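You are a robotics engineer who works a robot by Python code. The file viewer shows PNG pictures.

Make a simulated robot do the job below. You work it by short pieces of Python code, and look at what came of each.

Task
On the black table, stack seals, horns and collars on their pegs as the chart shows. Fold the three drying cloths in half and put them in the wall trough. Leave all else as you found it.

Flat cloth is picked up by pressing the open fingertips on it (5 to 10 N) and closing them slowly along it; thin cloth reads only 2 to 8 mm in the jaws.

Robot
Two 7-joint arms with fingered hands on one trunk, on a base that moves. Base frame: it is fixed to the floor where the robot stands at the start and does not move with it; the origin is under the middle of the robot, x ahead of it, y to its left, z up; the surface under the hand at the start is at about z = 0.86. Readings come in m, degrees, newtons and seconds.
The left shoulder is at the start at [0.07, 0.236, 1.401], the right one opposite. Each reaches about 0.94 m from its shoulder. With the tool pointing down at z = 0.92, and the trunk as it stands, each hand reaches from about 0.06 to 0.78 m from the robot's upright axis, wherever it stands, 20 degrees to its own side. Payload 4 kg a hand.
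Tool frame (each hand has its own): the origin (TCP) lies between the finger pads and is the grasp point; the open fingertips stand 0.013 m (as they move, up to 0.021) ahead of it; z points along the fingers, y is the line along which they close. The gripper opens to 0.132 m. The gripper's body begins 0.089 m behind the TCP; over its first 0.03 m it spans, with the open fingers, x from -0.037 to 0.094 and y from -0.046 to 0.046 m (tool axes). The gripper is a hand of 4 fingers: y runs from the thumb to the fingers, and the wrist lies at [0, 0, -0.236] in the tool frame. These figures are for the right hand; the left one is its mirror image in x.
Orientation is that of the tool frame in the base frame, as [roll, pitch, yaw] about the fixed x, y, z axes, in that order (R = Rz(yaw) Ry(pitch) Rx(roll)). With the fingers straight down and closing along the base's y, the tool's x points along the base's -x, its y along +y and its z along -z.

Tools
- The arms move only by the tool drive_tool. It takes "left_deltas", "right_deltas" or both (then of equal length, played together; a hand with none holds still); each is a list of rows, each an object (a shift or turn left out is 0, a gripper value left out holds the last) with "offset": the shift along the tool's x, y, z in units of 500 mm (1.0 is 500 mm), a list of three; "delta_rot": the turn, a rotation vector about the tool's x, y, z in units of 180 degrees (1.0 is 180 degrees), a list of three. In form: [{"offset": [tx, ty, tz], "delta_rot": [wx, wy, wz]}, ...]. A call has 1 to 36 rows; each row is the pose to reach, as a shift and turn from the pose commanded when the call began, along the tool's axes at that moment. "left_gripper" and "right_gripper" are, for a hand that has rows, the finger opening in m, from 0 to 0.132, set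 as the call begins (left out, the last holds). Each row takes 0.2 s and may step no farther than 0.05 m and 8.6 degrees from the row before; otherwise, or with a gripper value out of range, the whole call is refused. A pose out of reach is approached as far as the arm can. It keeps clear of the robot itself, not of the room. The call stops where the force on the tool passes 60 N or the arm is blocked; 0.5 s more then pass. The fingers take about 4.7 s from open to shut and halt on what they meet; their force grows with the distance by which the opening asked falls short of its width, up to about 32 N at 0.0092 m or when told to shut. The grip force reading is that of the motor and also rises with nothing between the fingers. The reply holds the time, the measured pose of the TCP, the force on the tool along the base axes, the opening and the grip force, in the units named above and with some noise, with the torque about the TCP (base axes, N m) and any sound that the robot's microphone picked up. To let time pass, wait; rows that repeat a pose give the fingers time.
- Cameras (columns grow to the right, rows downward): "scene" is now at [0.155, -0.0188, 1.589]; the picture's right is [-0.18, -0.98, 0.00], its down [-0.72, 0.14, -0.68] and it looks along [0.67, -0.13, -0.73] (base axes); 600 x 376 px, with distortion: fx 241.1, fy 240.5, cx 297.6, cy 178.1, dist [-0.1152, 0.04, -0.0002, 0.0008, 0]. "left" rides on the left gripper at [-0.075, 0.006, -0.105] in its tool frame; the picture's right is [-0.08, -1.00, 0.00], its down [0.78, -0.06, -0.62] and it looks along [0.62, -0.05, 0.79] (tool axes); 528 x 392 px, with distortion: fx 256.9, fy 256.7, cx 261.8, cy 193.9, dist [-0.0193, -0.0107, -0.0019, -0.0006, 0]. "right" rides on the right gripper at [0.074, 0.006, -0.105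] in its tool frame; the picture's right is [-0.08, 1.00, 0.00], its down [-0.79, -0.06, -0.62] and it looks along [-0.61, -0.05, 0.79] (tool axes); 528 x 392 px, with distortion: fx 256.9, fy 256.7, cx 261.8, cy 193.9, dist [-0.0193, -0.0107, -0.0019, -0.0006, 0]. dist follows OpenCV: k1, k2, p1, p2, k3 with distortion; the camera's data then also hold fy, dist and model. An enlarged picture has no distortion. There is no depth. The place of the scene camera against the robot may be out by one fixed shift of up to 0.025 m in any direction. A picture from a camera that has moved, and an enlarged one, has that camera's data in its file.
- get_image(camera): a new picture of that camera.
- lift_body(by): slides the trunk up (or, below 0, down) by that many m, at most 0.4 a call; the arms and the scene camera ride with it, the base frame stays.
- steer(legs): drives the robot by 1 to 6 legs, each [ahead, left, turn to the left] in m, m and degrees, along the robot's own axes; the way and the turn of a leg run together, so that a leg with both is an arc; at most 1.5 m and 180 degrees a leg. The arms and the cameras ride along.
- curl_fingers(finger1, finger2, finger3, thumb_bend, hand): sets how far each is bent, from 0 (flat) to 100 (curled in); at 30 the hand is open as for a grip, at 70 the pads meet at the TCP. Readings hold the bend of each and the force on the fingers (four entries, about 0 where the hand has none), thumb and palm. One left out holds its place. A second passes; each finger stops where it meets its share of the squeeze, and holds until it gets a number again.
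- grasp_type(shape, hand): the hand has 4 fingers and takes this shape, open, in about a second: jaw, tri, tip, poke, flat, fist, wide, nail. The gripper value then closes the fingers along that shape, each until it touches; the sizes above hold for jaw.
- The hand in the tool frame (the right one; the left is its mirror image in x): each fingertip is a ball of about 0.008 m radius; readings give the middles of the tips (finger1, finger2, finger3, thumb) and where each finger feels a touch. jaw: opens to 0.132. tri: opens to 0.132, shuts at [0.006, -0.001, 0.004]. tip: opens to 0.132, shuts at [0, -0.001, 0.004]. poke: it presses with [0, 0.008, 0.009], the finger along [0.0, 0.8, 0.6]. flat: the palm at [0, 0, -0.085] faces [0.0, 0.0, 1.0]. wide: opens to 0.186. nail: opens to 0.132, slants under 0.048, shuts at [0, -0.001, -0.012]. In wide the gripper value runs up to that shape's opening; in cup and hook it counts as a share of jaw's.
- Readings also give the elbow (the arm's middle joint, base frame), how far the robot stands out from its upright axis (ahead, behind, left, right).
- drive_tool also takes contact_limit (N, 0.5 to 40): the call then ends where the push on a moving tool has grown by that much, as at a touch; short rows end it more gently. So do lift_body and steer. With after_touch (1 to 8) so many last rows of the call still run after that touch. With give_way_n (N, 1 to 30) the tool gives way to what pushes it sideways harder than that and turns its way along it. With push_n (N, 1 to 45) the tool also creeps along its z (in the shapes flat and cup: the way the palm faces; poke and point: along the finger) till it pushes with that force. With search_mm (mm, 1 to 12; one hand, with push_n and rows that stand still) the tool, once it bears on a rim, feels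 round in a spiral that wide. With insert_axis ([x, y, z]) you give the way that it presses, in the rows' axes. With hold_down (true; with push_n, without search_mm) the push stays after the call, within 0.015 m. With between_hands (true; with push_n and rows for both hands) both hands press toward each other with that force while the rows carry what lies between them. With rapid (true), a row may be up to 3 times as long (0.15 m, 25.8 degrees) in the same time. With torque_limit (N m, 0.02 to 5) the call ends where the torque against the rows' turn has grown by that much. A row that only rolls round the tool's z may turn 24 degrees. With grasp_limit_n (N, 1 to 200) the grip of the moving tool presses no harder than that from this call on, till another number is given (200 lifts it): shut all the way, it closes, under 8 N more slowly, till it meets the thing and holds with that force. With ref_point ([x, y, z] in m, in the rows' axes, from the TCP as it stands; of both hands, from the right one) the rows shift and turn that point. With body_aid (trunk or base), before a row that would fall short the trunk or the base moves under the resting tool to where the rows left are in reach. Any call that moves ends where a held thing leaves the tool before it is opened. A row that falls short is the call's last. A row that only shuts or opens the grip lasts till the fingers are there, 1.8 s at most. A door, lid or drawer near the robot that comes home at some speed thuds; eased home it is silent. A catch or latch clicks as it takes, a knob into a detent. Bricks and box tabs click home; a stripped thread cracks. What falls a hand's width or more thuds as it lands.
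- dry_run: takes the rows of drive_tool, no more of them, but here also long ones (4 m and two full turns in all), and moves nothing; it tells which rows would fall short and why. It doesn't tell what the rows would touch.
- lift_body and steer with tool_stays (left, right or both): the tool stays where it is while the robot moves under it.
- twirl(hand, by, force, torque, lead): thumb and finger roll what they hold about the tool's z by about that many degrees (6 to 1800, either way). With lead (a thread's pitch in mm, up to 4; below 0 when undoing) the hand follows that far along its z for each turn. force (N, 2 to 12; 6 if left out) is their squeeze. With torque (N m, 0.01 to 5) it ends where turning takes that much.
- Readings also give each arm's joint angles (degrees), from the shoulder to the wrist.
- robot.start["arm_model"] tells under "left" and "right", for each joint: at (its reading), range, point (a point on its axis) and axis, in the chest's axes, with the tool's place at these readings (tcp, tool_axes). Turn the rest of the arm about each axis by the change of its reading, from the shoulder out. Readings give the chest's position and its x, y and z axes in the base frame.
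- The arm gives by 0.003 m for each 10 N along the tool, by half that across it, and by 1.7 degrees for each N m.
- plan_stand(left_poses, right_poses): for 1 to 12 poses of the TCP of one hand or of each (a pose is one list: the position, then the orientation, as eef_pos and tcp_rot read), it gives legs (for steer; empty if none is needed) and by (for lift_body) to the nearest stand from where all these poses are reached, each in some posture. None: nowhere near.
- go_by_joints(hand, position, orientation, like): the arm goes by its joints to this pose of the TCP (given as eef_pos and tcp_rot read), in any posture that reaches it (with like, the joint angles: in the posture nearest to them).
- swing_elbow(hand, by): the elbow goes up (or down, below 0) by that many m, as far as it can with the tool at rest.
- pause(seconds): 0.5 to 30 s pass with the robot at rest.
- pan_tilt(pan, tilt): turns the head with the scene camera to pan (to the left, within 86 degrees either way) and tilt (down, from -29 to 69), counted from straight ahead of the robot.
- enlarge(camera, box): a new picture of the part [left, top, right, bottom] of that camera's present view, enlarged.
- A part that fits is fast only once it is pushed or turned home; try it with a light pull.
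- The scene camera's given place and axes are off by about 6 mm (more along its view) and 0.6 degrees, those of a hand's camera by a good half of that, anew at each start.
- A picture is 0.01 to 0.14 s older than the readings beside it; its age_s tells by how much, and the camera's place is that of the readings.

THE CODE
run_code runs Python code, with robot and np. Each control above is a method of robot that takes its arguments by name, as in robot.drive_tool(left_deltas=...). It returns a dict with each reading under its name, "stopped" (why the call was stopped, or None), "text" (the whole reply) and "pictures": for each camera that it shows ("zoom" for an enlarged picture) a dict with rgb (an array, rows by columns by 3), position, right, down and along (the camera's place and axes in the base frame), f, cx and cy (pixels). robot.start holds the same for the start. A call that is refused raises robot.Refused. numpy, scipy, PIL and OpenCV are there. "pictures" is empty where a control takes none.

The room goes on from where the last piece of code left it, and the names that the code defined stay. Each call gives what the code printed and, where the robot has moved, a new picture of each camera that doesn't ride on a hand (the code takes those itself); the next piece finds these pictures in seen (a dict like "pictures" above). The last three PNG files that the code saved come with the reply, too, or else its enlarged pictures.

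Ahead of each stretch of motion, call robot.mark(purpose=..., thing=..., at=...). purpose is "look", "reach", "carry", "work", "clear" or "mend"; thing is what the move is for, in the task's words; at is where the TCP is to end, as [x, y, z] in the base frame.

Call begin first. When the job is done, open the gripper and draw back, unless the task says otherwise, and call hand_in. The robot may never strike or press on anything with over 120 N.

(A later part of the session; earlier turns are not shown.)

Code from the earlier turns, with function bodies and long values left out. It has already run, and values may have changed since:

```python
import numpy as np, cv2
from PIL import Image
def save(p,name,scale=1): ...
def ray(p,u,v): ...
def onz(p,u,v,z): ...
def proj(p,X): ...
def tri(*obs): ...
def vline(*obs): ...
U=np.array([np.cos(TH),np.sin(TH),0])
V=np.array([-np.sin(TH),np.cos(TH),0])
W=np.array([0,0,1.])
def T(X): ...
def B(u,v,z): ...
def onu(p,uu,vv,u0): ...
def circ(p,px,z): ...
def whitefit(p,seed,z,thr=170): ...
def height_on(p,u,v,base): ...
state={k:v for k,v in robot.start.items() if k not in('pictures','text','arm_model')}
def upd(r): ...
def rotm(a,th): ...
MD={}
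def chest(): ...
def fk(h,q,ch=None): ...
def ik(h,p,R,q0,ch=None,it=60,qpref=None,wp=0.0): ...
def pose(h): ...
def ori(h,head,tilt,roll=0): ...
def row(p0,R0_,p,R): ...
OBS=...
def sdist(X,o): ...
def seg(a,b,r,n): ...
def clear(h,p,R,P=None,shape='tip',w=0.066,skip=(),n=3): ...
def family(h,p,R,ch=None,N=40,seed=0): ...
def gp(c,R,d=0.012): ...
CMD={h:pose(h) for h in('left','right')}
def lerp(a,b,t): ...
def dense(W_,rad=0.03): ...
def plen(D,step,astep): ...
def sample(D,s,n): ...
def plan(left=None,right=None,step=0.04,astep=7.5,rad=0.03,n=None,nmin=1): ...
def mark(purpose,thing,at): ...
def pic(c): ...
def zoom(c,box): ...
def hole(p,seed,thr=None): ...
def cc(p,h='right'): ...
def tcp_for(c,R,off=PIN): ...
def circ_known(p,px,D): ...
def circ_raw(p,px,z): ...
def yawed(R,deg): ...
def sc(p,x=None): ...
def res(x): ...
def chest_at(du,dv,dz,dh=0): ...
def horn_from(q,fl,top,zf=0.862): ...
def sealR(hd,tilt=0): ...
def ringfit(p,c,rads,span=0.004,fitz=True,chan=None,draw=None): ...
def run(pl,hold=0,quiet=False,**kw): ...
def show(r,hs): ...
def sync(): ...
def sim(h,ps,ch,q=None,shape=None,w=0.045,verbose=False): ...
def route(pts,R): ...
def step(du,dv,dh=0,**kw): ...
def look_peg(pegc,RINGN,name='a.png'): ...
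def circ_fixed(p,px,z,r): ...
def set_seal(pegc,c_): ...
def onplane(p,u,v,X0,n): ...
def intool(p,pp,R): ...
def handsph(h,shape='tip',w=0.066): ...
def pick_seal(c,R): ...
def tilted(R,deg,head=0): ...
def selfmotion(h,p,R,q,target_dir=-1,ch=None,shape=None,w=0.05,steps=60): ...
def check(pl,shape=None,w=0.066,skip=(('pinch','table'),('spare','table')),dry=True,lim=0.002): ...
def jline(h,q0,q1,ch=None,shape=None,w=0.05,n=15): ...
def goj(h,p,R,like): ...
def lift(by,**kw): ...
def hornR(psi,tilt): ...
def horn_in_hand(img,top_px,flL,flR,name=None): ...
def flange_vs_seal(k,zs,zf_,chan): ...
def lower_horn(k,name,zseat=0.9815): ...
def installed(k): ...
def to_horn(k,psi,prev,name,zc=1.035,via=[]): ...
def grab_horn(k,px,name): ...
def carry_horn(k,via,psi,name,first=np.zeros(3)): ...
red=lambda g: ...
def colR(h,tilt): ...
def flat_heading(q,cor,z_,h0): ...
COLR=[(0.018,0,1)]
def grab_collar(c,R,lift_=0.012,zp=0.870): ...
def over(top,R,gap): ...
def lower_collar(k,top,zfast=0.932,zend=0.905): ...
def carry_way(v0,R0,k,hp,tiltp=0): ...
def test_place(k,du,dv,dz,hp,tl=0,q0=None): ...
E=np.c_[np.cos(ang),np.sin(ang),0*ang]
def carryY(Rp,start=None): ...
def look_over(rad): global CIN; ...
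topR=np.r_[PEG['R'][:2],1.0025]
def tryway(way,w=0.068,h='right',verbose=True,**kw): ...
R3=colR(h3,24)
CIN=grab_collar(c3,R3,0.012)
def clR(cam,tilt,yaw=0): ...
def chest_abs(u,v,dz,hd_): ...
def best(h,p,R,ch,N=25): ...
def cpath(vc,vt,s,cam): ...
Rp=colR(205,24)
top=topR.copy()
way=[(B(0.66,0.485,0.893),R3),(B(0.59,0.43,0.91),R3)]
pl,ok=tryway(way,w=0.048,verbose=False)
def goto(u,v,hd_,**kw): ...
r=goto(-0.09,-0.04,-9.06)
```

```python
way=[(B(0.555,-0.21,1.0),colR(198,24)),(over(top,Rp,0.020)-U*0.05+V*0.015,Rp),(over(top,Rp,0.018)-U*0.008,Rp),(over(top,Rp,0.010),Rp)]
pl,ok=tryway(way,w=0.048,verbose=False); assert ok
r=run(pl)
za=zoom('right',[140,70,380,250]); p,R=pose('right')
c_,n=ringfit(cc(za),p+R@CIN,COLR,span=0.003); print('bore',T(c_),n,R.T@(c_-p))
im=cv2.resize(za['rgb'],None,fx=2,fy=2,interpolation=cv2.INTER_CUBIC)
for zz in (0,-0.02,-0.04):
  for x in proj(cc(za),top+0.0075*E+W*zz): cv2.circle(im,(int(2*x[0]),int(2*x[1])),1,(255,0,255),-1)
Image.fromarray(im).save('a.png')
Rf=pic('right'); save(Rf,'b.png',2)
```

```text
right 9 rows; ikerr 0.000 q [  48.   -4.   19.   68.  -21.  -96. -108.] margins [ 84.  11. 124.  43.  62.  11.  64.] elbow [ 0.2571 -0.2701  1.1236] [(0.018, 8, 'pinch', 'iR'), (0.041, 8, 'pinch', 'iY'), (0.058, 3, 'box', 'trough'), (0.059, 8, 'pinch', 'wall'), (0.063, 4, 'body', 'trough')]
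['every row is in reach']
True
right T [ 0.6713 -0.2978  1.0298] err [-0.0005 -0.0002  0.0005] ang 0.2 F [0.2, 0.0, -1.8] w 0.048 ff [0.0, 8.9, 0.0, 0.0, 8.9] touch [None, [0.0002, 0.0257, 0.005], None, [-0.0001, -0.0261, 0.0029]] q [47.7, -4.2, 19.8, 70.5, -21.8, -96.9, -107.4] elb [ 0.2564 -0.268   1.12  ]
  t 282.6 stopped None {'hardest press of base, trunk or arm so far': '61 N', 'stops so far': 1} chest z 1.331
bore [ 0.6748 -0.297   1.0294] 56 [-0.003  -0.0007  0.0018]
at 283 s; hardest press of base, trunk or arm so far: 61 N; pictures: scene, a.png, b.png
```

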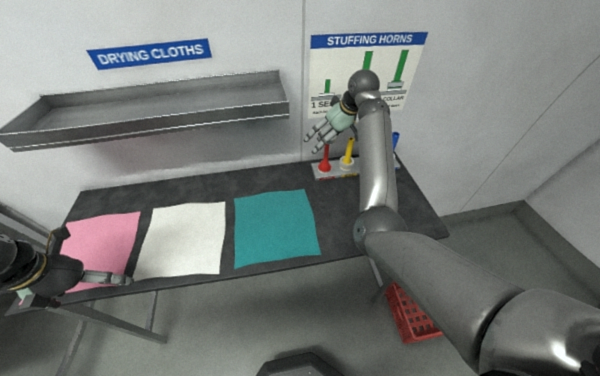

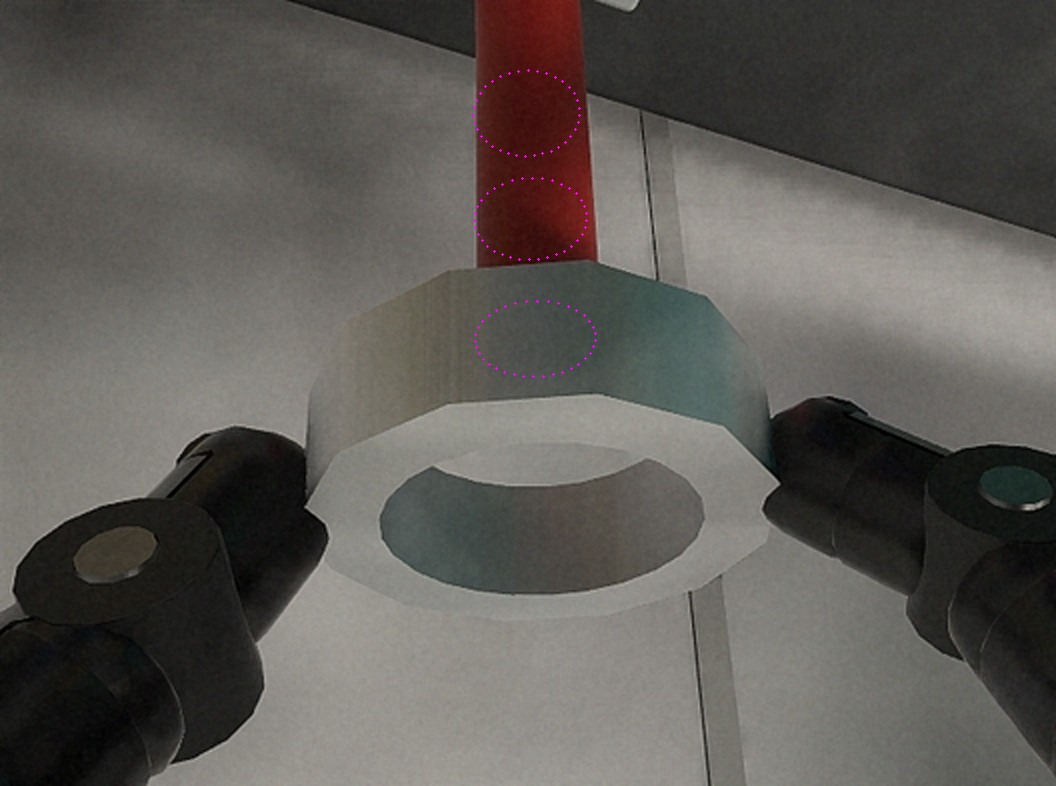

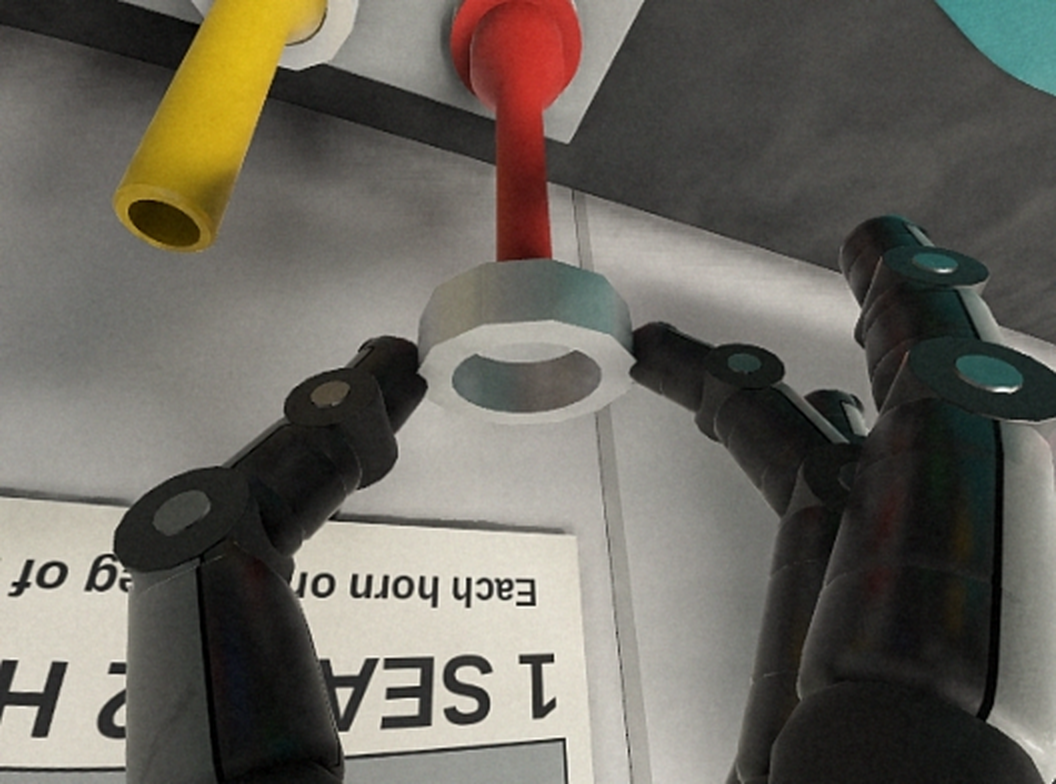

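```python
lower_collar('R',top,zfast=0.94,zend=0.912); print(T(pose('right')[0]),state['right_force'])
```

```text
right T [ 0.6721 -0.2971  0.9128] err [0.0003 0.0005 0.0008] ang 0.1 F [0.5, 0.0, -1.6] w 0.048 ff [0.0, 8.9, 0.0, 0.0, 8.9] touch [None, [0.0002, 0.026, 0.005], None, [0.0002, -0.0258, 0.0032]] q [41.4, -0.9, 16.4, 60.8, -22.0, -80.9, -106.4] elb [ 0.2312 -0.2871  1.09  ]
  t 286.1 stopped None {'hardest press of base, trunk or arm so far': '61 N', 'stops so far': 1} chest z 1.331
palm force [0.0, 8.9, 0.0, 0.0, 8.9, 0.0]
[ 0.6721 -0.2971  0.9128] [0.5, 0.0, -1.6]
at 286 s; hardest press of base, trunk or arm so far: 61 N; pictures: scene, a.png
```

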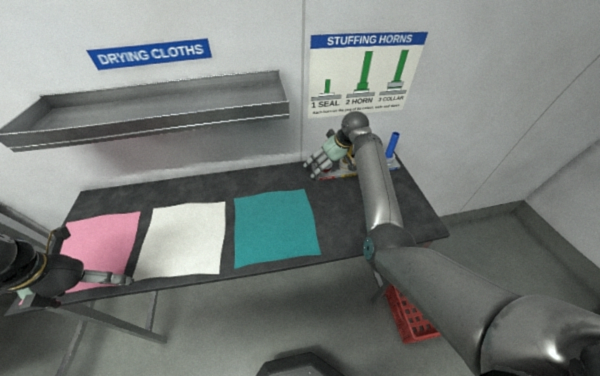

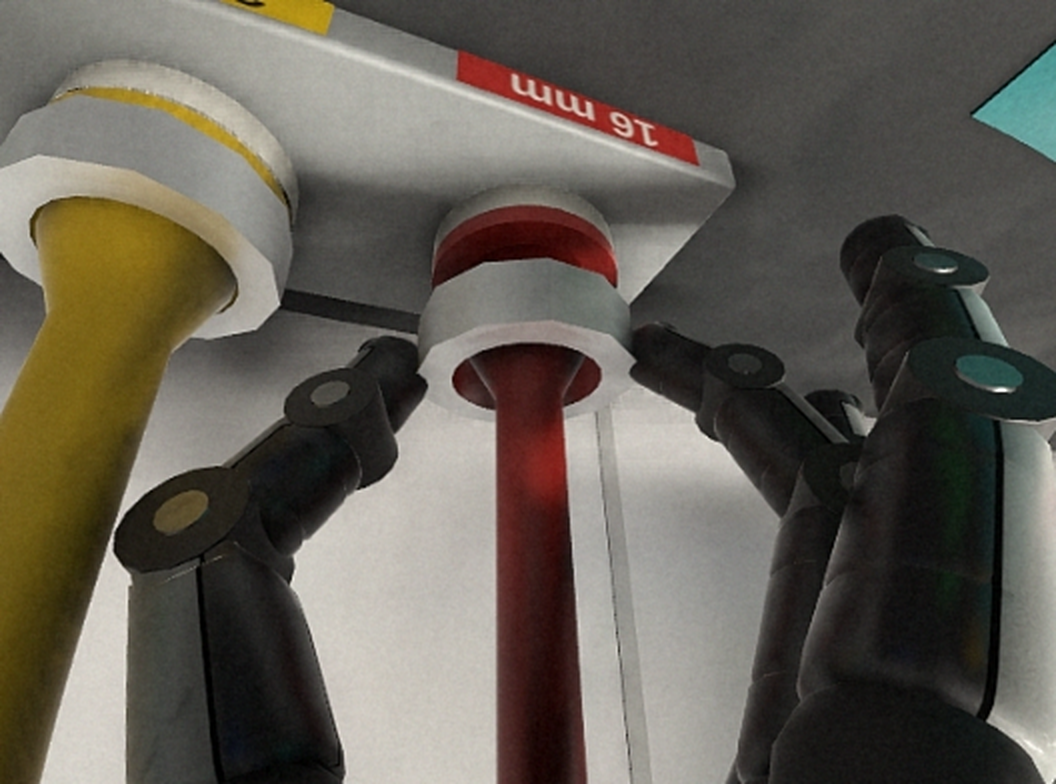

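```python
p,R=CMD['right']; mark('clear','collar',p+W*0.122)
r=run({'right':[(p,R)]*2},right_gripper=0.062)
Rf=pic('right'); save(Rf,'a.png',2)
r=lift(0.122)
print(state['trunk travel left (down, up)'])
Rf=pic('right'); save(Rf,'b.png',2)
```

```text
right T [ 0.6719 -0.2971  0.9132] err [-0.0002 -0.      0.0004] ang 0.0 F [0.2, -0.4, -0.7] w 0.061 ff [0.0, 0.0, 0.0, 0.0, 0.0] touch None q [41.4, -0.9, 16.4, 60.9, -22.1, -81.0, -106.4] elb [ 0.2312 -0.2871  1.09  ]
  t 288.0 stopped None {'hardest press of base, trunk or arm so far': '61 N', 'stops so far': 1} chest z 1.331
right T [ 0.6722 -0.2974  1.0334] err [ 0.0002 -0.0003  0.1202] ang 0.0 F [0.4, -0.3, -0.5] w 0.061 ff [0.0, 0.0, 0.0, 0.0, 0.1] touch None q [41.1, -1.4, 16.5, 61.2, -19.6, -81.1, -108.8] elb [ 0.2307 -0.2842  1.211 ]
  t 290.0 stopped None {'hardest press of base, trunk or arm so far': '61 N', 'stops so far': 1} chest z 1.4523
[-0.933, 0.007]
at 290 s; hardest press of base, trunk or arm so far: 61 N; pictures: scene, a.png, b.png
```

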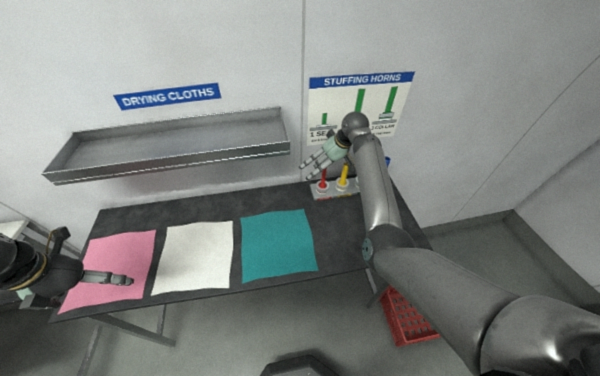

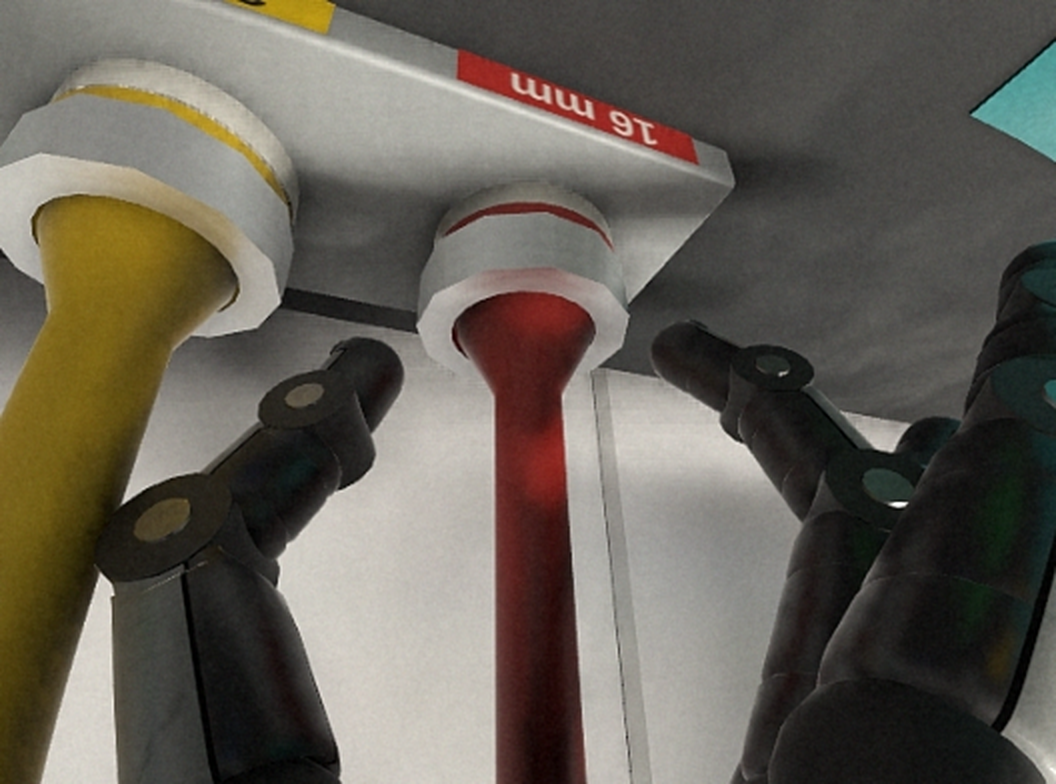

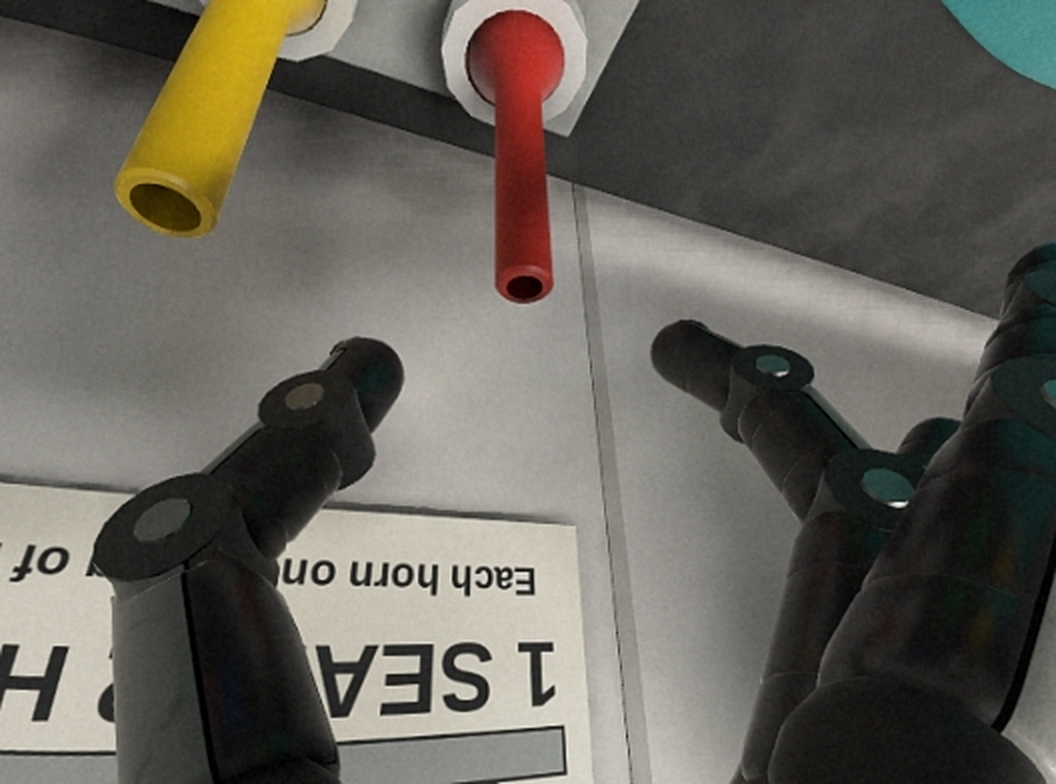

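```python
zt=zoom('scene',[225,195,335,295]); save(zt,'a.png',2)
zr=zoom('scene',[190,95,310,175]); save(zr,'b.png',2)
zl=zoom('scene',[30,110,150,195]); save(zl,'c.png',2)
print(zt['rgb'].shape,zr['rgb'].shape,zl['rgb'].shape)
```

```text
(377, 600, 3) (377, 600, 3) (377, 600, 3)
at 290 s; hardest press of base, trunk or arm so far: 61 N; pictures: a.png, b.png, c.png
```

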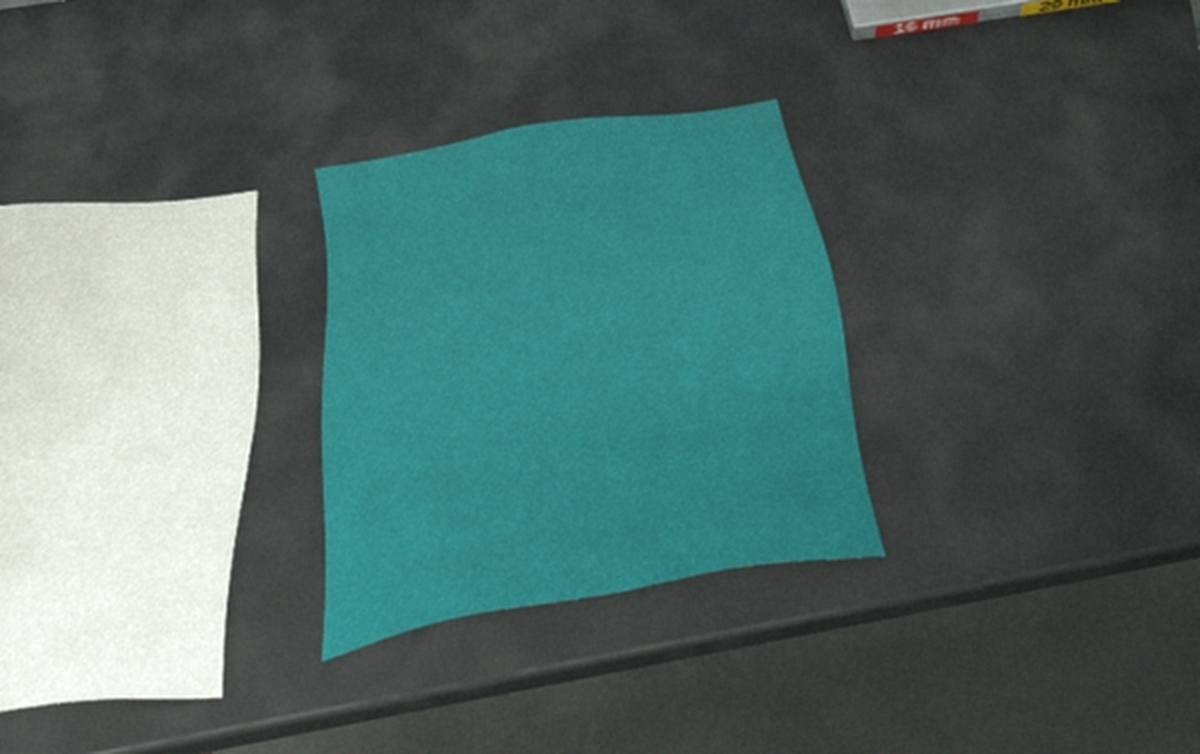

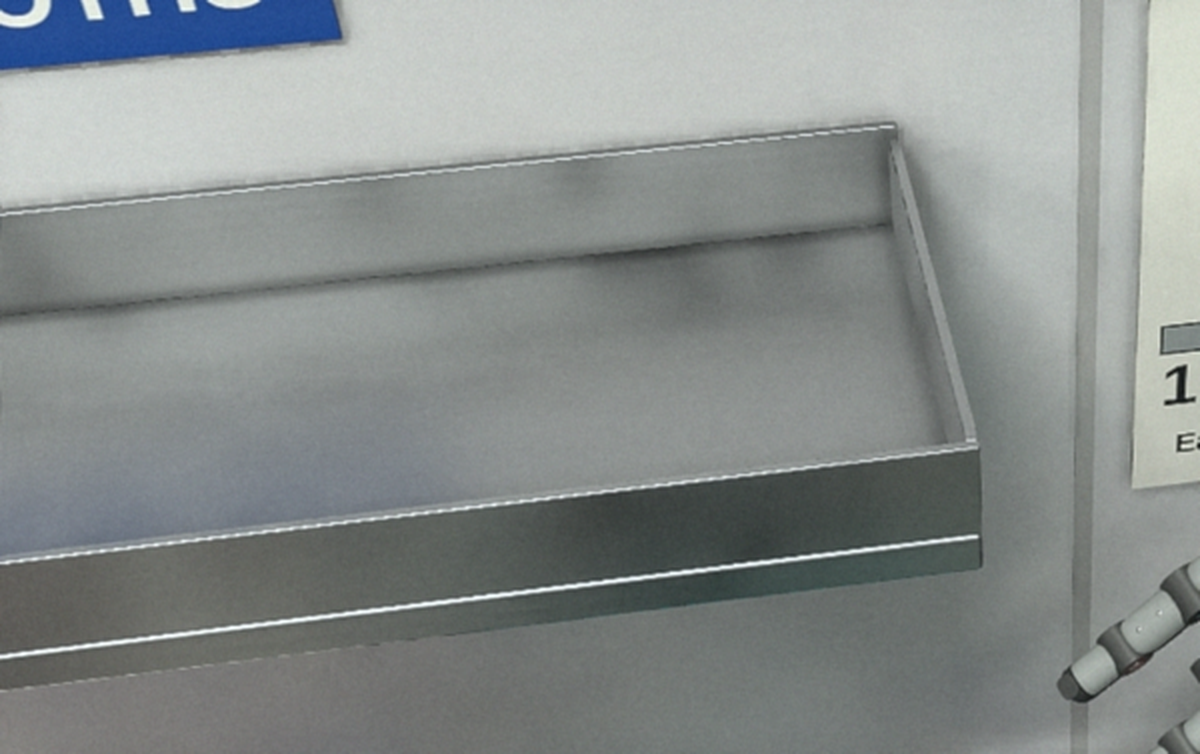

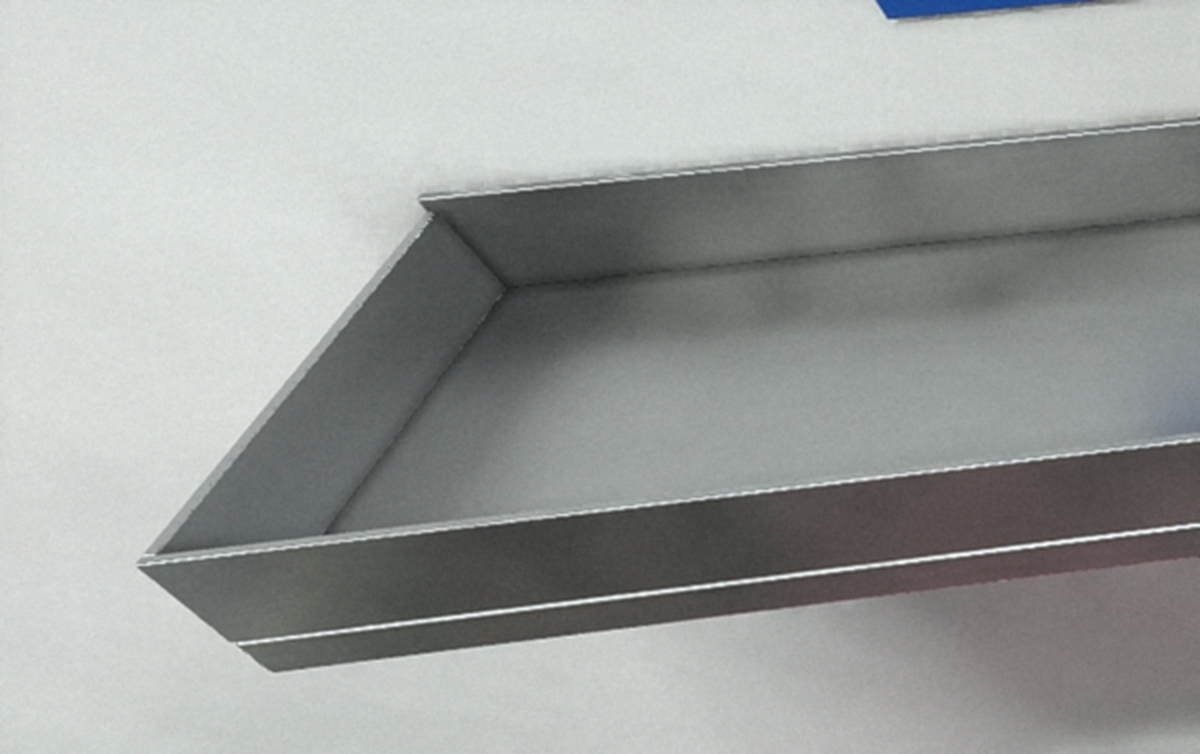

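```python
a,b_=sc(zr),sc(zl)
print('cam',T(a['position']))
for u0 in (0.58,):
  for nm,(p_,x,y) in {'FR top':(a,979,447),'FR floor':(a,980,537),'FR bot':(a,981,567),'FL top':(b_,138,565),'FL floor':(b_,238,645),'FL bot':(b_,273,672)}.items(): print(nm,T(onu(p_,x/2,y/2,u0)))
for u0 in (0.752,):
  for nm,(p_,x,y) in {'BR top':(a,896,127),'BR side top':(a,895,143),'BR floor':(a,890,224),'BL top':(b_,420,201),'BL side':(b_,434,214),'BL floor':(b_,507,288)}.items(): print(nm,T(onu(p_,x/2,y/2,u0)))
from scipy import ndimage as ndi
def outline(p,mask,z_=0.861):
    lab,n=ndi.label(mask); k=1+np.argmax(ndi.sum(mask,lab,range(1,n+1))); m=ndi.binary_fill_holes(lab==k)
    cs,_=cv2.findContours(m.astype(np.uint8),cv2.RETR_EXTERNAL,cv2.CHAIN_APPROX_NONE); c=max(cs,key=len)[:,0]
    return np.array([T(onz(p,x,y,z_))[:2] for x,y in c[::2]])
def clothgeo(O):
    cor=[O[np.argmax(O@np.array(d))] for d in ((1,1),(1,-1),(-1,-1),(-1,1))]
    print('corners FL FR NR NL',np.round(cor,3).tolist())
    c=O.mean(0)
    for v_ in np.linspace(-0.11,0.11,7):
        s=O[np.abs(O[:,1]-c[1]-v_)<0.004]; f,n=s[s[:,0]>c[0]+.09,0].mean(),s[s[:,0]<c[0]-.09,0].mean(); print('  v %.3f near %.3f far %.3f mid %.4f len %.3f'%(c[1]+v_,n,f,(f+n)/2,f-n))
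    for u_ in (-0.06,0,0.06):
        s=O[np.abs(O[:,0]-c[0]-u_)<0.004]; l,r=s[s[:,1]>c[1],1].mean(),s[s[:,1]<c[1],1].mean(); print('  u %.3f right %.3f left %.3f mid %.4f len %.3f'%(c[0]+u_,r,l,(l+r)/2,l-r))
    return np.array(cor)
g=ndi.gaussian_filter(zt['rgb'].astype(float),(1,1,0))
Ot=outline(sc(zt),(g[...,1]-g[...,0])>45); cor_t=clothgeo(Ot)
```

```text
cam [ 0.0676 -0.076   1.6378]
FR top [ 0.58   -0.1531  1.22  ]
FR floor [ 0.58   -0.1527  1.1843]
FR bot [ 0.58   -0.1528  1.1717]
FL top [0.58   0.5061 1.218 ]
FL floor [0.58   0.506  1.1822]
FL bot [0.58   0.5056 1.1693]
BR top [ 0.752  -0.1523  1.2265]
BR side top [ 0.752  -0.1517  1.2202]
BR floor [ 0.752  -0.1482  1.1874]
BL top [0.752  0.5027 1.2245]
BL side [0.752  0.5021 1.2189]
BL floor [0.752  0.5003 1.1857]
corners FL FR NR NL [[0.599, 0.043], [0.598, -0.202], [0.349, -0.199], [0.35, 0.046]]
  v -0.187 near 0.351 far 0.598 mid 0.4747 len 0.247
  v -0.150 near 0.356 far 0.599 mid 0.4775 len 0.244
  v -0.113 near 0.356 far 0.604 mid 0.4804 len 0.248
  v -0.077 near 0.355 far 0.607 mid 0.4810 len 0.252
  v -0.040 near 0.357 far 0.604 mid 0.4805 len 0.248
  v -0.003 near 0.357 far 0.601 mid 0.4788 len 0.244
  v 0.033 near 0.352 far 0.600 mid 0.4759 len 0.248
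  u 0.406 right -0.201 left 0.044 mid -0.0783 len 0.245
  u 0.466 right -0.208 left 0.044 mid -0.0819 len 0.251
  u 0.526 right -0.207 left 0.039 mid -0.0840 len 0.246
at 290 s; hardest press of base, trunk or arm so far: 61 N; pictures: none, as the robot has not moved
```

```python
OBS.pop('trough')
bx=lambda a,b:('box',np.array(a,float),np.array(b,float))
OBS.update(tfloor=bx([0.578,-0.155,1.168],[0.82,0.508,1.187]),tlip=bx([0.578,-0.155,1.168],[0.586,0.508,1.222]),tback=bx([0.750,-0.155,1.168],[0.82,0.508,1.228]),tR=bx([0.578,-0.155,1.168],[0.82,-0.147,1.222]),tL=bx([0.578,0.499,1.168],[0.82,0.508,1.222]))
SEP=0.094; cu,cv=0.476,-0.080
pL=B(cu-0.02,cv+SEP+0.02,0.94); RL=clR('in',3)
for m,q,P in best('left',pL,RL,chest(),40)[:40:3]: print(int(m),np.round(q),np.round(T(P[3]),2))
print(state['left_joint angles'],T(pose('left')[0]))
```

```text
18 [  77.   16. -108.   77.  -65.  -10.  151.] [0.31 0.26 1.37]
15 [  17.   -7.  -11.   84.  -25. -100.   37.] [0.11 0.14 1.13]
12 [ 71.  18. -97.  75. -71. -16. 146.] [0.3  0.26 1.34]
11 [  21.  -12.    1.   77.  -64. -103.   66.] [0.13 0.12 1.15]
8 [ 66.  18. -88.  74. -76. -22. 143.] [0.29 0.27 1.32]
2 [ 60.  17. -77.  72. -81. -30. 138.] [0.28 0.26 1.29]
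0 [  29.   -2.  -43.   71.   84. -106.  -44.] [0.17 0.16 1.16]
[117.1, 81.0, -127.7, 125.9, -73.0, -8.5, -137.4] [0.3189 0.3522 1.1015]
at 290 s; hardest press of base, trunk or arm so far: 61 N; pictures: none, as the robot has not moved
```

```python
q0=np.array(state['left_joint angles'])
for cam in ('out','in'):
  for tgt in [(cu-0.02,cv+SEP+0.02,0.94),(0.42,0.10,0.98)]:
    pL=B(*tgt); RL=clR(cam,3)
    q1,e,a,P=ik('left',pL,RL,np.array([17,0,-16,84,-20,-98,37 if cam=='in' else -143.]))
    w_,zs=jline('left',q0,q1,shape='jaw',w=0.132,n=11)
    print(cam,np.round(q1),T(P[3]),w_); print(np.round(zs,2).tolist())
```

```text
out [  17.   -7.  -12.   85.  -21. -100. -146.] [0.1074 0.1427 1.131 ] [(-0.018, ('pinch', 'tfloor')), (-0.015, ('pinch', 'tlip')), (-0.005, ('body', 'tlip')), (-0.0, ('cam', 'tlip'))]
[[0.31, 0.35, 1.1], [0.41, 0.33, 1.12], [0.49, 0.27, 1.15], [0.55, 0.19, 1.17], [0.59, 0.1, 1.19], [0.61, 0.04, 1.21], [0.63, 0.01, 1.21], [0.63, 0.0, 1.19], [0.61, 0.01, 1.13], [0.56, 0.03, 1.04], [0.46, 0.03, 0.94]]
out [  10.   -8.   -2.  100.  -24. -109. -154.] [0.0688 0.1409 1.1185] [(-0.012, ('pinch', 'tlip')), (-0.008, ('pinch', 'tfloor')), (0.052, ('body', 'tfloor')), (0.052, ('body', 'tlip'))]
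[[0.31, 0.35, 1.1], [0.4, 0.32, 1.13], [0.48, 0.25, 1.15], [0.53, 0.16, 1.18], [0.56, 0.07, 1.21], [0.58, 0.01, 1.24], [0.59, -0.01, 1.25], [0.59, 0.0, 1.24], [0.58, 0.04, 1.18], [0.52, 0.08, 1.08], [0.42, 0.1, 0.98]]
in [  17.   -7.  -12.   85.  -21. -100.   34.] [0.1074 0.1427 1.1309] [(-0.019, ('pinch', 'tfloor')), (-0.012, ('pinch', 'tlip')), (-0.004, ('body', 'tlip')), (0.013, ('box', 'tlip'))]
[[0.31, 0.35, 1.1], [0.41, 0.33, 1.12], [0.49, 0.27, 1.15], [0.55, 0.19, 1.17], [0.59, 0.1, 1.19], [0.61, 0.04, 1.21], [0.63, 0.01, 1.21], [0.63, 0.0, 1.19], [0.61, 0.01, 1.13], [0.56, 0.03, 1.04], [0.46, 0.03, 0.94]]
in [  10.   -8.   -2.  101.  -24. -109.   26.] [0.0688 0.1409 1.1185] [(-0.013, ('pinch', 'tfloor')), (-0.013, ('pinch', 'tlip')), (0.049, ('body', 'tfloor')), (0.049, ('body', 'tlip'))]
[[0.31, 0.35, 1.1], [0.4, 0.32, 1.13], [0.48, 0.25, 1.15], [0.53, 0.16, 1.18], [0.56, 0.07, 1.21], [0.58, 0.01, 1.24], [0.59, -0.01, 1.25], [0.59, 0.0, 1.24], [0.58, 0.04, 1.18], [0.52, 0.08, 1.08], [0.42, 0.1, 0.98]]
at 290 s; hardest press of base, trunk or arm so far: 61 N; pictures: none, as the robot has not moved
```

```python
for tgt,tl in [((0.43,0.10,1.0),35),((0.43,0.10,1.0),25),((0.40,0.2,1.03),35)]:
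    pL=B(*tgt); RL=clR('out',tl)
    pl=plan(left=[(pL,RL)],step=0.045,astep=8)
    q=q0.copy()
    for p,R in pl['left']: q,e,a,P=ik('left',p,R,q)
    print(tgt,tl,len(pl['left']),np.round(q),T(P[3]))
    for q_,P in family('left',pL,RL,None,30)[::3]: print('    ',np.round(q_),np.round(T(P[3]),2))
```

```text
(0.43, 0.1, 1.0) 35 13 [  82.   35. -118.  116.  -51.  -53.  -20.] [0.2748 0.3678 1.3966]
     [ -3.   2. -27. 115.  58. -72. 147.] [-0.01  0.19  1.1 ]
     [  -1.   18.  -34.  117.   30.  -77. -172.] [0.   0.28 1.12]
     [  -0.   21.  -33.  118.   18.  -77. -159.] [0.01 0.3  1.12]
     [ -6. -23. -11. 115.  59. -62. 117.] [-0.02  0.05  1.13]
     [ 18.  34. -40. 116. -52. -74. -80.] [0.09 0.37 1.17]
     [ 40.  41. -66. 115. -61. -66. -50.] [0.17 0.4  1.25]
(0.43, 0.1, 1.0) 25 13 [  87.   33. -118.  112.  -56.  -37.  -17.] [0.285  0.3562 1.4206]
     [   1.    5.  -11.  114.  -34.  -89. -134.] [0.02 0.22 1.11]
     [  7.  -4.   2. 108. -84. -94. -99.] [0.05 0.16 1.11]
     [ 15.  16. -45. 109.  82. -93. 146.] [0.09 0.26 1.13]
     [ 15.  16. -46. 108.  84. -94. 144.] [0.09 0.26 1.13]
     [ 46.  36. -63. 109. -83. -55. -35.] [0.2  0.37 1.26]
     [  77.   37. -104.  111.  -63.  -41.  -22.] [0.27 0.37 1.38]
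(0.4, 0.2, 1.03) 35 13 [  90.   57. -127.  127.  -37.  -51.  -39.] [0.1915 0.4666 1.4344]
     [  -7.    7.   11.  126.  -68.  -76. -116.] [-0.03  0.24  1.11]
     [-14.  -4.   3. 128.   3. -79. 172.] [-0.07  0.16  1.11]
     [  -6.   10.    9.  125.  -71.  -75. -111.] [-0.03  0.26  1.11]
     [ -3. -19.   1. 125.  72. -75.  95.] [-0.01  0.08  1.12]
     [ 22.  57. -43. 126. -58. -59. -62.] [0.08 0.47 1.27]
     [ 66.  63. -97. 127. -45. -54. -47.] [0.15 0.48 1.37]
at 290 s; hardest press of base, trunk or arm so far: 61 N; pictures: none, as the robot has not moved
```

```python
pR=B(cu,cv-SEP,0.872); pL=B(cu,cv+SEP,0.872)
wr=[(B(0.60,-0.265,1.035),tilted(colR(225,0),18,15)),(B(0.49,-0.195,0.975),clR('out',8))]
wl=[(B(0.45,0.075,0.985),clR('out',35))]
pl=plan(left=wl,right=wr,step=0.04,astep=7.5)
ok=check(pl,w=0.07); print(ok)
q=q0.copy()
for p,R in pl['left']: q,e,a,P=ik('left',p,R,q)
for o in selfmotion('left',*pl['left'][-1],q,steps=45)[::3]: print(o[:2])
```

```text
left 14 rows; ikerr 0.000 q [  79.   31. -116.  109.  -50.  -52.  -22.] margins [54. 54. 19. 18. 14. 63. 39.] elbow [0.2851 0.3432 1.3808] [(0.159, 11, 'pinch', 'tfloor'), (0.159, 11, 'pinch', 'tlip'), (0.161, 5, 'cam', 'tfloor'), (0.161, 5, 'cam', 'tlip'), (0.165, 11, 'body', 'tfloor')]
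right 14 rows; ikerr 0.000 q [  20.   -8.    4.   86.  -49. -102. -135.] margins [ 86.  15. 132.  58.  35.  13.  37.] elbow [ 0.1279 -0.2359  1.1406] [(0.018, 1, 'pinch', 'iR'), (0.038, 0, 'pinch', 'iY'), (0.043, 7, 'box', 'tR'), (0.043, 7, 'box', 'tfloor'), (0.043, 7, 'box', 'tlip')]
['every row is in reach']
True
(array([  77.,   32., -112.,  109.,  -51.,  -53.,  -24.]), array([0.2792, 0.3493, 1.37  ]))
(array([  69.,   35., -102.,  109.,  -54.,  -56.,  -30.]), array([0.2602, 0.3636, 1.3383]))
(array([ 61.,  37., -92., 109., -55., -59., -37.]), array([0.2397, 0.3724, 1.3078]))
(array([ 53.,  38., -82., 109., -56., -62., -44.]), array([0.218 , 0.3766, 1.2787]))
(array([ 45.,  37., -73., 109., -56., -65., -52.]), array([0.1952, 0.3767, 1.2513]))
(array([ 37.,  37., -64., 109., -54., -68., -60.]), array([0.1716, 0.3733, 1.2259]))
(array([ 31.,  35., -56., 109., -50., -70., -70.]), array([0.1479, 0.3673, 1.2033]))
(array([ 25.,  33., -49., 110., -45., -73., -80.]), array([0.1251, 0.3597, 1.1844]))
(array([ 20.,  31., -45., 111., -37., -74., -91.]), array([0.1046, 0.3515, 1.1694]))
(array([  16.,   30.,  -42.,  111.,  -29.,  -75., -102.]), array([0.0868, 0.3431, 1.1577]))
(array([  12.,   28.,  -40.,  112.,  -20.,  -76., -114.]), array([0.0717, 0.3343, 1.1484]))
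(array([  10.,   26.,  -39.,  112.,  -10.,  -76., -124.]), array([0.0592, 0.3249, 1.1406]))
(array([   8.,   24.,  -38.,  112.,   -0.,  -76., -135.]), array([0.049 , 0.3142, 1.1338]))
(array([   6.,   22.,  -38.,  112.,   10.,  -76., -146.]), array([0.0405, 0.3017, 1.1275]))
(array([   5.,   19.,  -38.,  112.,   20.,  -76., -157.]), array([0.0333, 0.2869, 1.1215]))
at 290 s; hardest press of base, trunk or arm so far: 61 N; pictures: scene
```

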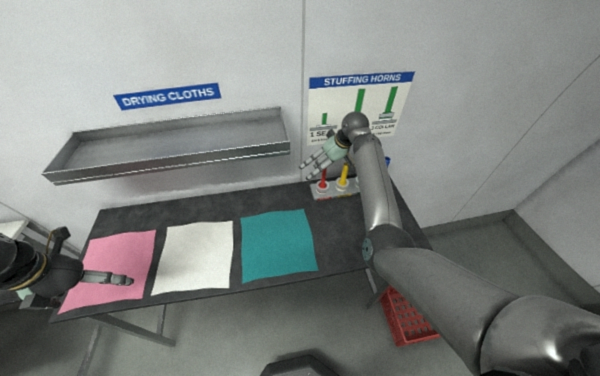

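```python
mark('reach','teal drying cloth',B(cu,cv,0.872))
r=run(pl,left_gripper=0.06); assert not r['stopped']
r=upd(robot.grasp_type(shape='jaw',hand='right')); show(r,['right']); sync()
ez=state['left_elbow'][2]; print(ez)
r=upd(robot.swing_elbow(hand='left',by=float(1.155-ez))); show(r,['left']); sync(); print(r['text'][:600])
Lf=pic('left'); save(Lf,'a.png',2); Rf=pic('right'); save(Rf,'b.png',2)
```

```text
left T [0.4496 0.0741 0.9862] err [-0.0004 -0.0009  0.0012] ang 0.2 F [-0.3, 0.2, 0.0] w 0.0598 ff [0.0, 0.1, 0.0, 0.1, 0.0] touch None q [77.2, 32.2, -113.0, 110.3, -51.3, -54.0, -22.9] elb [0.2797 0.3484 1.373 ]
right T [ 0.4889 -0.1964  0.9764] err [-0.0011 -0.0014  0.0014] ang 0.4 F [0.6, -0.1, -0.1] w 0.061 ff [0.0, 0.0, 0.0, 0.0, 0.1] touch None q [20.0, -9.0, 5.7, 86.8, -51.1, -102.8, -133.8] elb [ 0.1261 -0.232   1.1419]
  t 293.3 stopped None {'hardest press of base, trunk or arm so far': '61 N', 'stops so far': 1} chest z 1.4535
right T [ 0.489  -0.196   0.9764] err [0.0001 0.0004 0.    ] ang 0.0 F [0.3, -0.2, -0.3] w 0.132 ff [0.0, 0.0, 0.0, 0.0, 0.0] touch None q [20.0, -9.0, 5.7, 86.7, -51.1, -102.7, -133.7] elb [ 0.1261 -0.232   1.1419]
  t 294.2 stopped None {'hardest press of base, trunk or arm so far': '61 N', 'stops so far': 1} chest z 1.4535
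1.373
left T [0.4501 0.0742 0.9862] err [0.0005 0.0004 0.0001] ang 0.2 F [-0.2, 0.1, -0.2] w 0.0598 ff [0.0, 0.1, 0.0, 0.1, 0.1] touch None q [15.2, 30.1, -42.1, 112.1, -27.9, -75.5, -103.1] elb [0.0851 0.3436 1.1578]
  t 296.8 stopped None {'hardest press of base, trunk or arm so far': '61 N', 'stops so far': 1} chest z 1.4522
clock: 296.8
left_eef_pos: [0.4562, 0.0024, 0.9862]
left_tcp_rot: [-144.9, 0.1, -99.1]
left_force: [-0.2, 0.1, -0.2]
left_moment: [-0.02, -0.05, -0.06]
left_gripper_width: 0.0598
left_finger_force: 0.0
left_shape: jaw
left_bend: [52.0, 52.0, 52.0, 52.0]
left_finger forces: [0.0, 0.1, 0.0, 0.1, 0.1, 0.0]
left_fingertips: [[-0.0231, 0.0385, 0.0038], [-0.0001, 0.0368, 0.0053], [0.024, 0.0375, 0.005], [-0.0001, -0.04, 0.0027]]
left_joint angles: [15.2, 30.1, -42.1, 112.1, -27.9, -75.5, -103.1]
left_elbow: [0.1381, 0.3259, 1.1578]
right_eef_pos: [0.4523, -0.2704, 0.9763]
right_tcp_rot: [-172.3, 0.0
at 297 s; hardest press of base, trunk or arm so far: 61 N; pictures: scene, a.png, b.png
```

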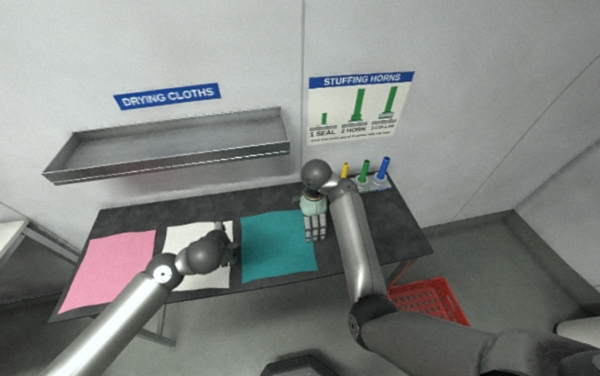

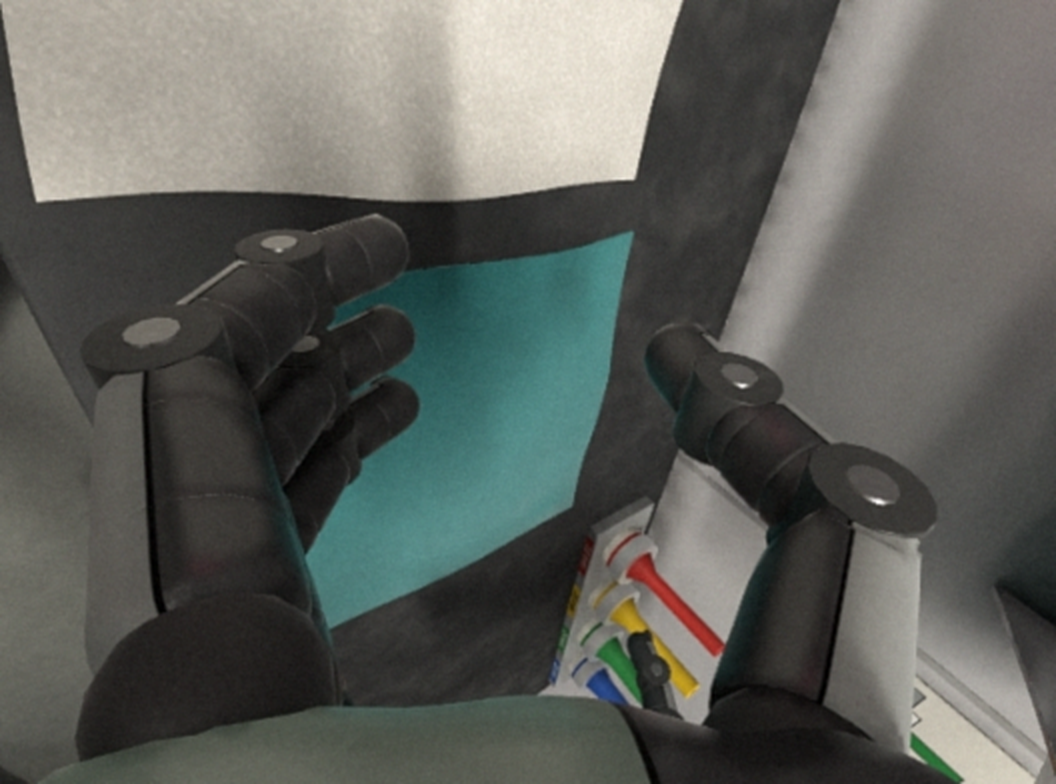

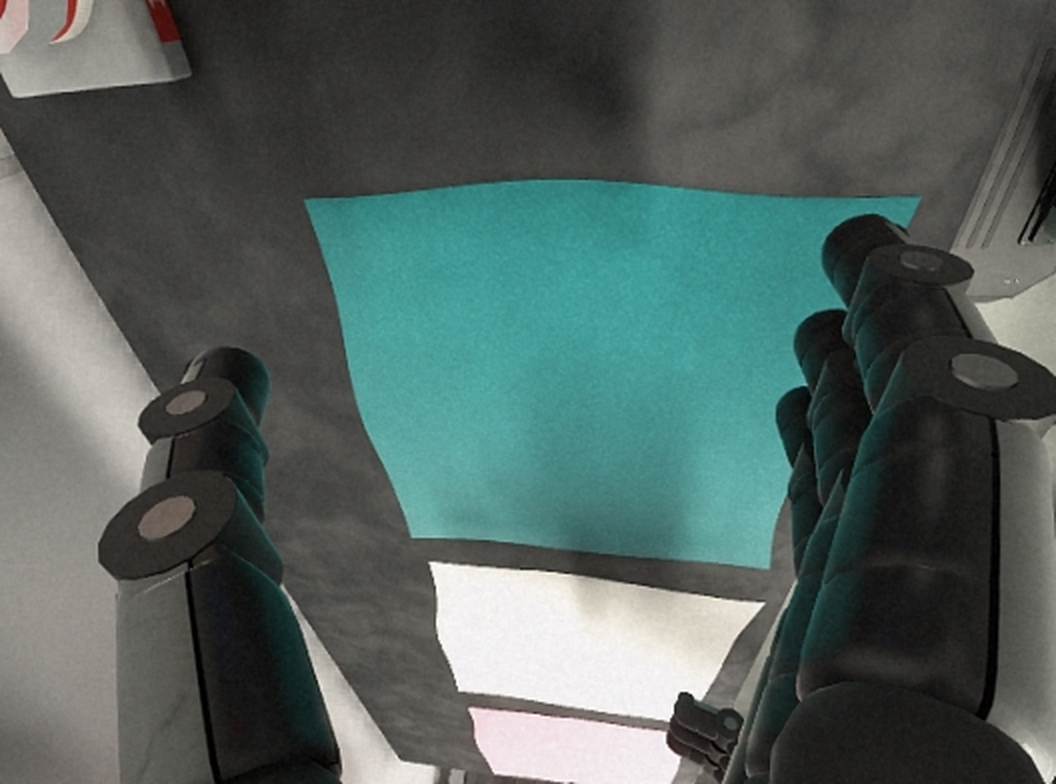

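```python
for nm,(x,y) in {'FR':(304,199),'NR':(921,197),'FL':(412,538),'NL':(769,569),'W FR':(429,562),'W NR':(765,603),'W FL':(459,691)}.items(): print('R',nm,T(onz(cc(Rf),x/2-.25,y/2-.25,0.860)))
for nm,(x,y) in {'FL':(633,232),'FR':(573,507),'W NR':(37,202),'W FR':(635,180)}.items(): print('L',nm,T(onz(cc(Lf,'left'),x/2-.25,y/2-.25,0.860)))
zw=zoom('scene',[45,205,245,325]); save(zw,'a.png',2)
```

```text
R FR [ 0.6038 -0.2024  0.86  ]
R NR [ 0.3541 -0.1968  0.86  ]
R FL [0.6079 0.0449 0.86  ]
R NL [0.3569 0.0517 0.86  ]
R W FR [0.6007 0.0749 0.86  ]
R W NR [0.3503 0.095  0.86  ]
R W FL [0.6159 0.3226 0.86  ]
L FL [0.6261 0.035  0.86  ]
L FR [ 0.6241 -0.2281  0.86  ]
L W NR [0.3569 0.0888 0.86  ]
L W FR [0.6185 0.067  0.86  ]
at 297 s; hardest press of base, trunk or arm so far: 61 N; pictures: a.png
```

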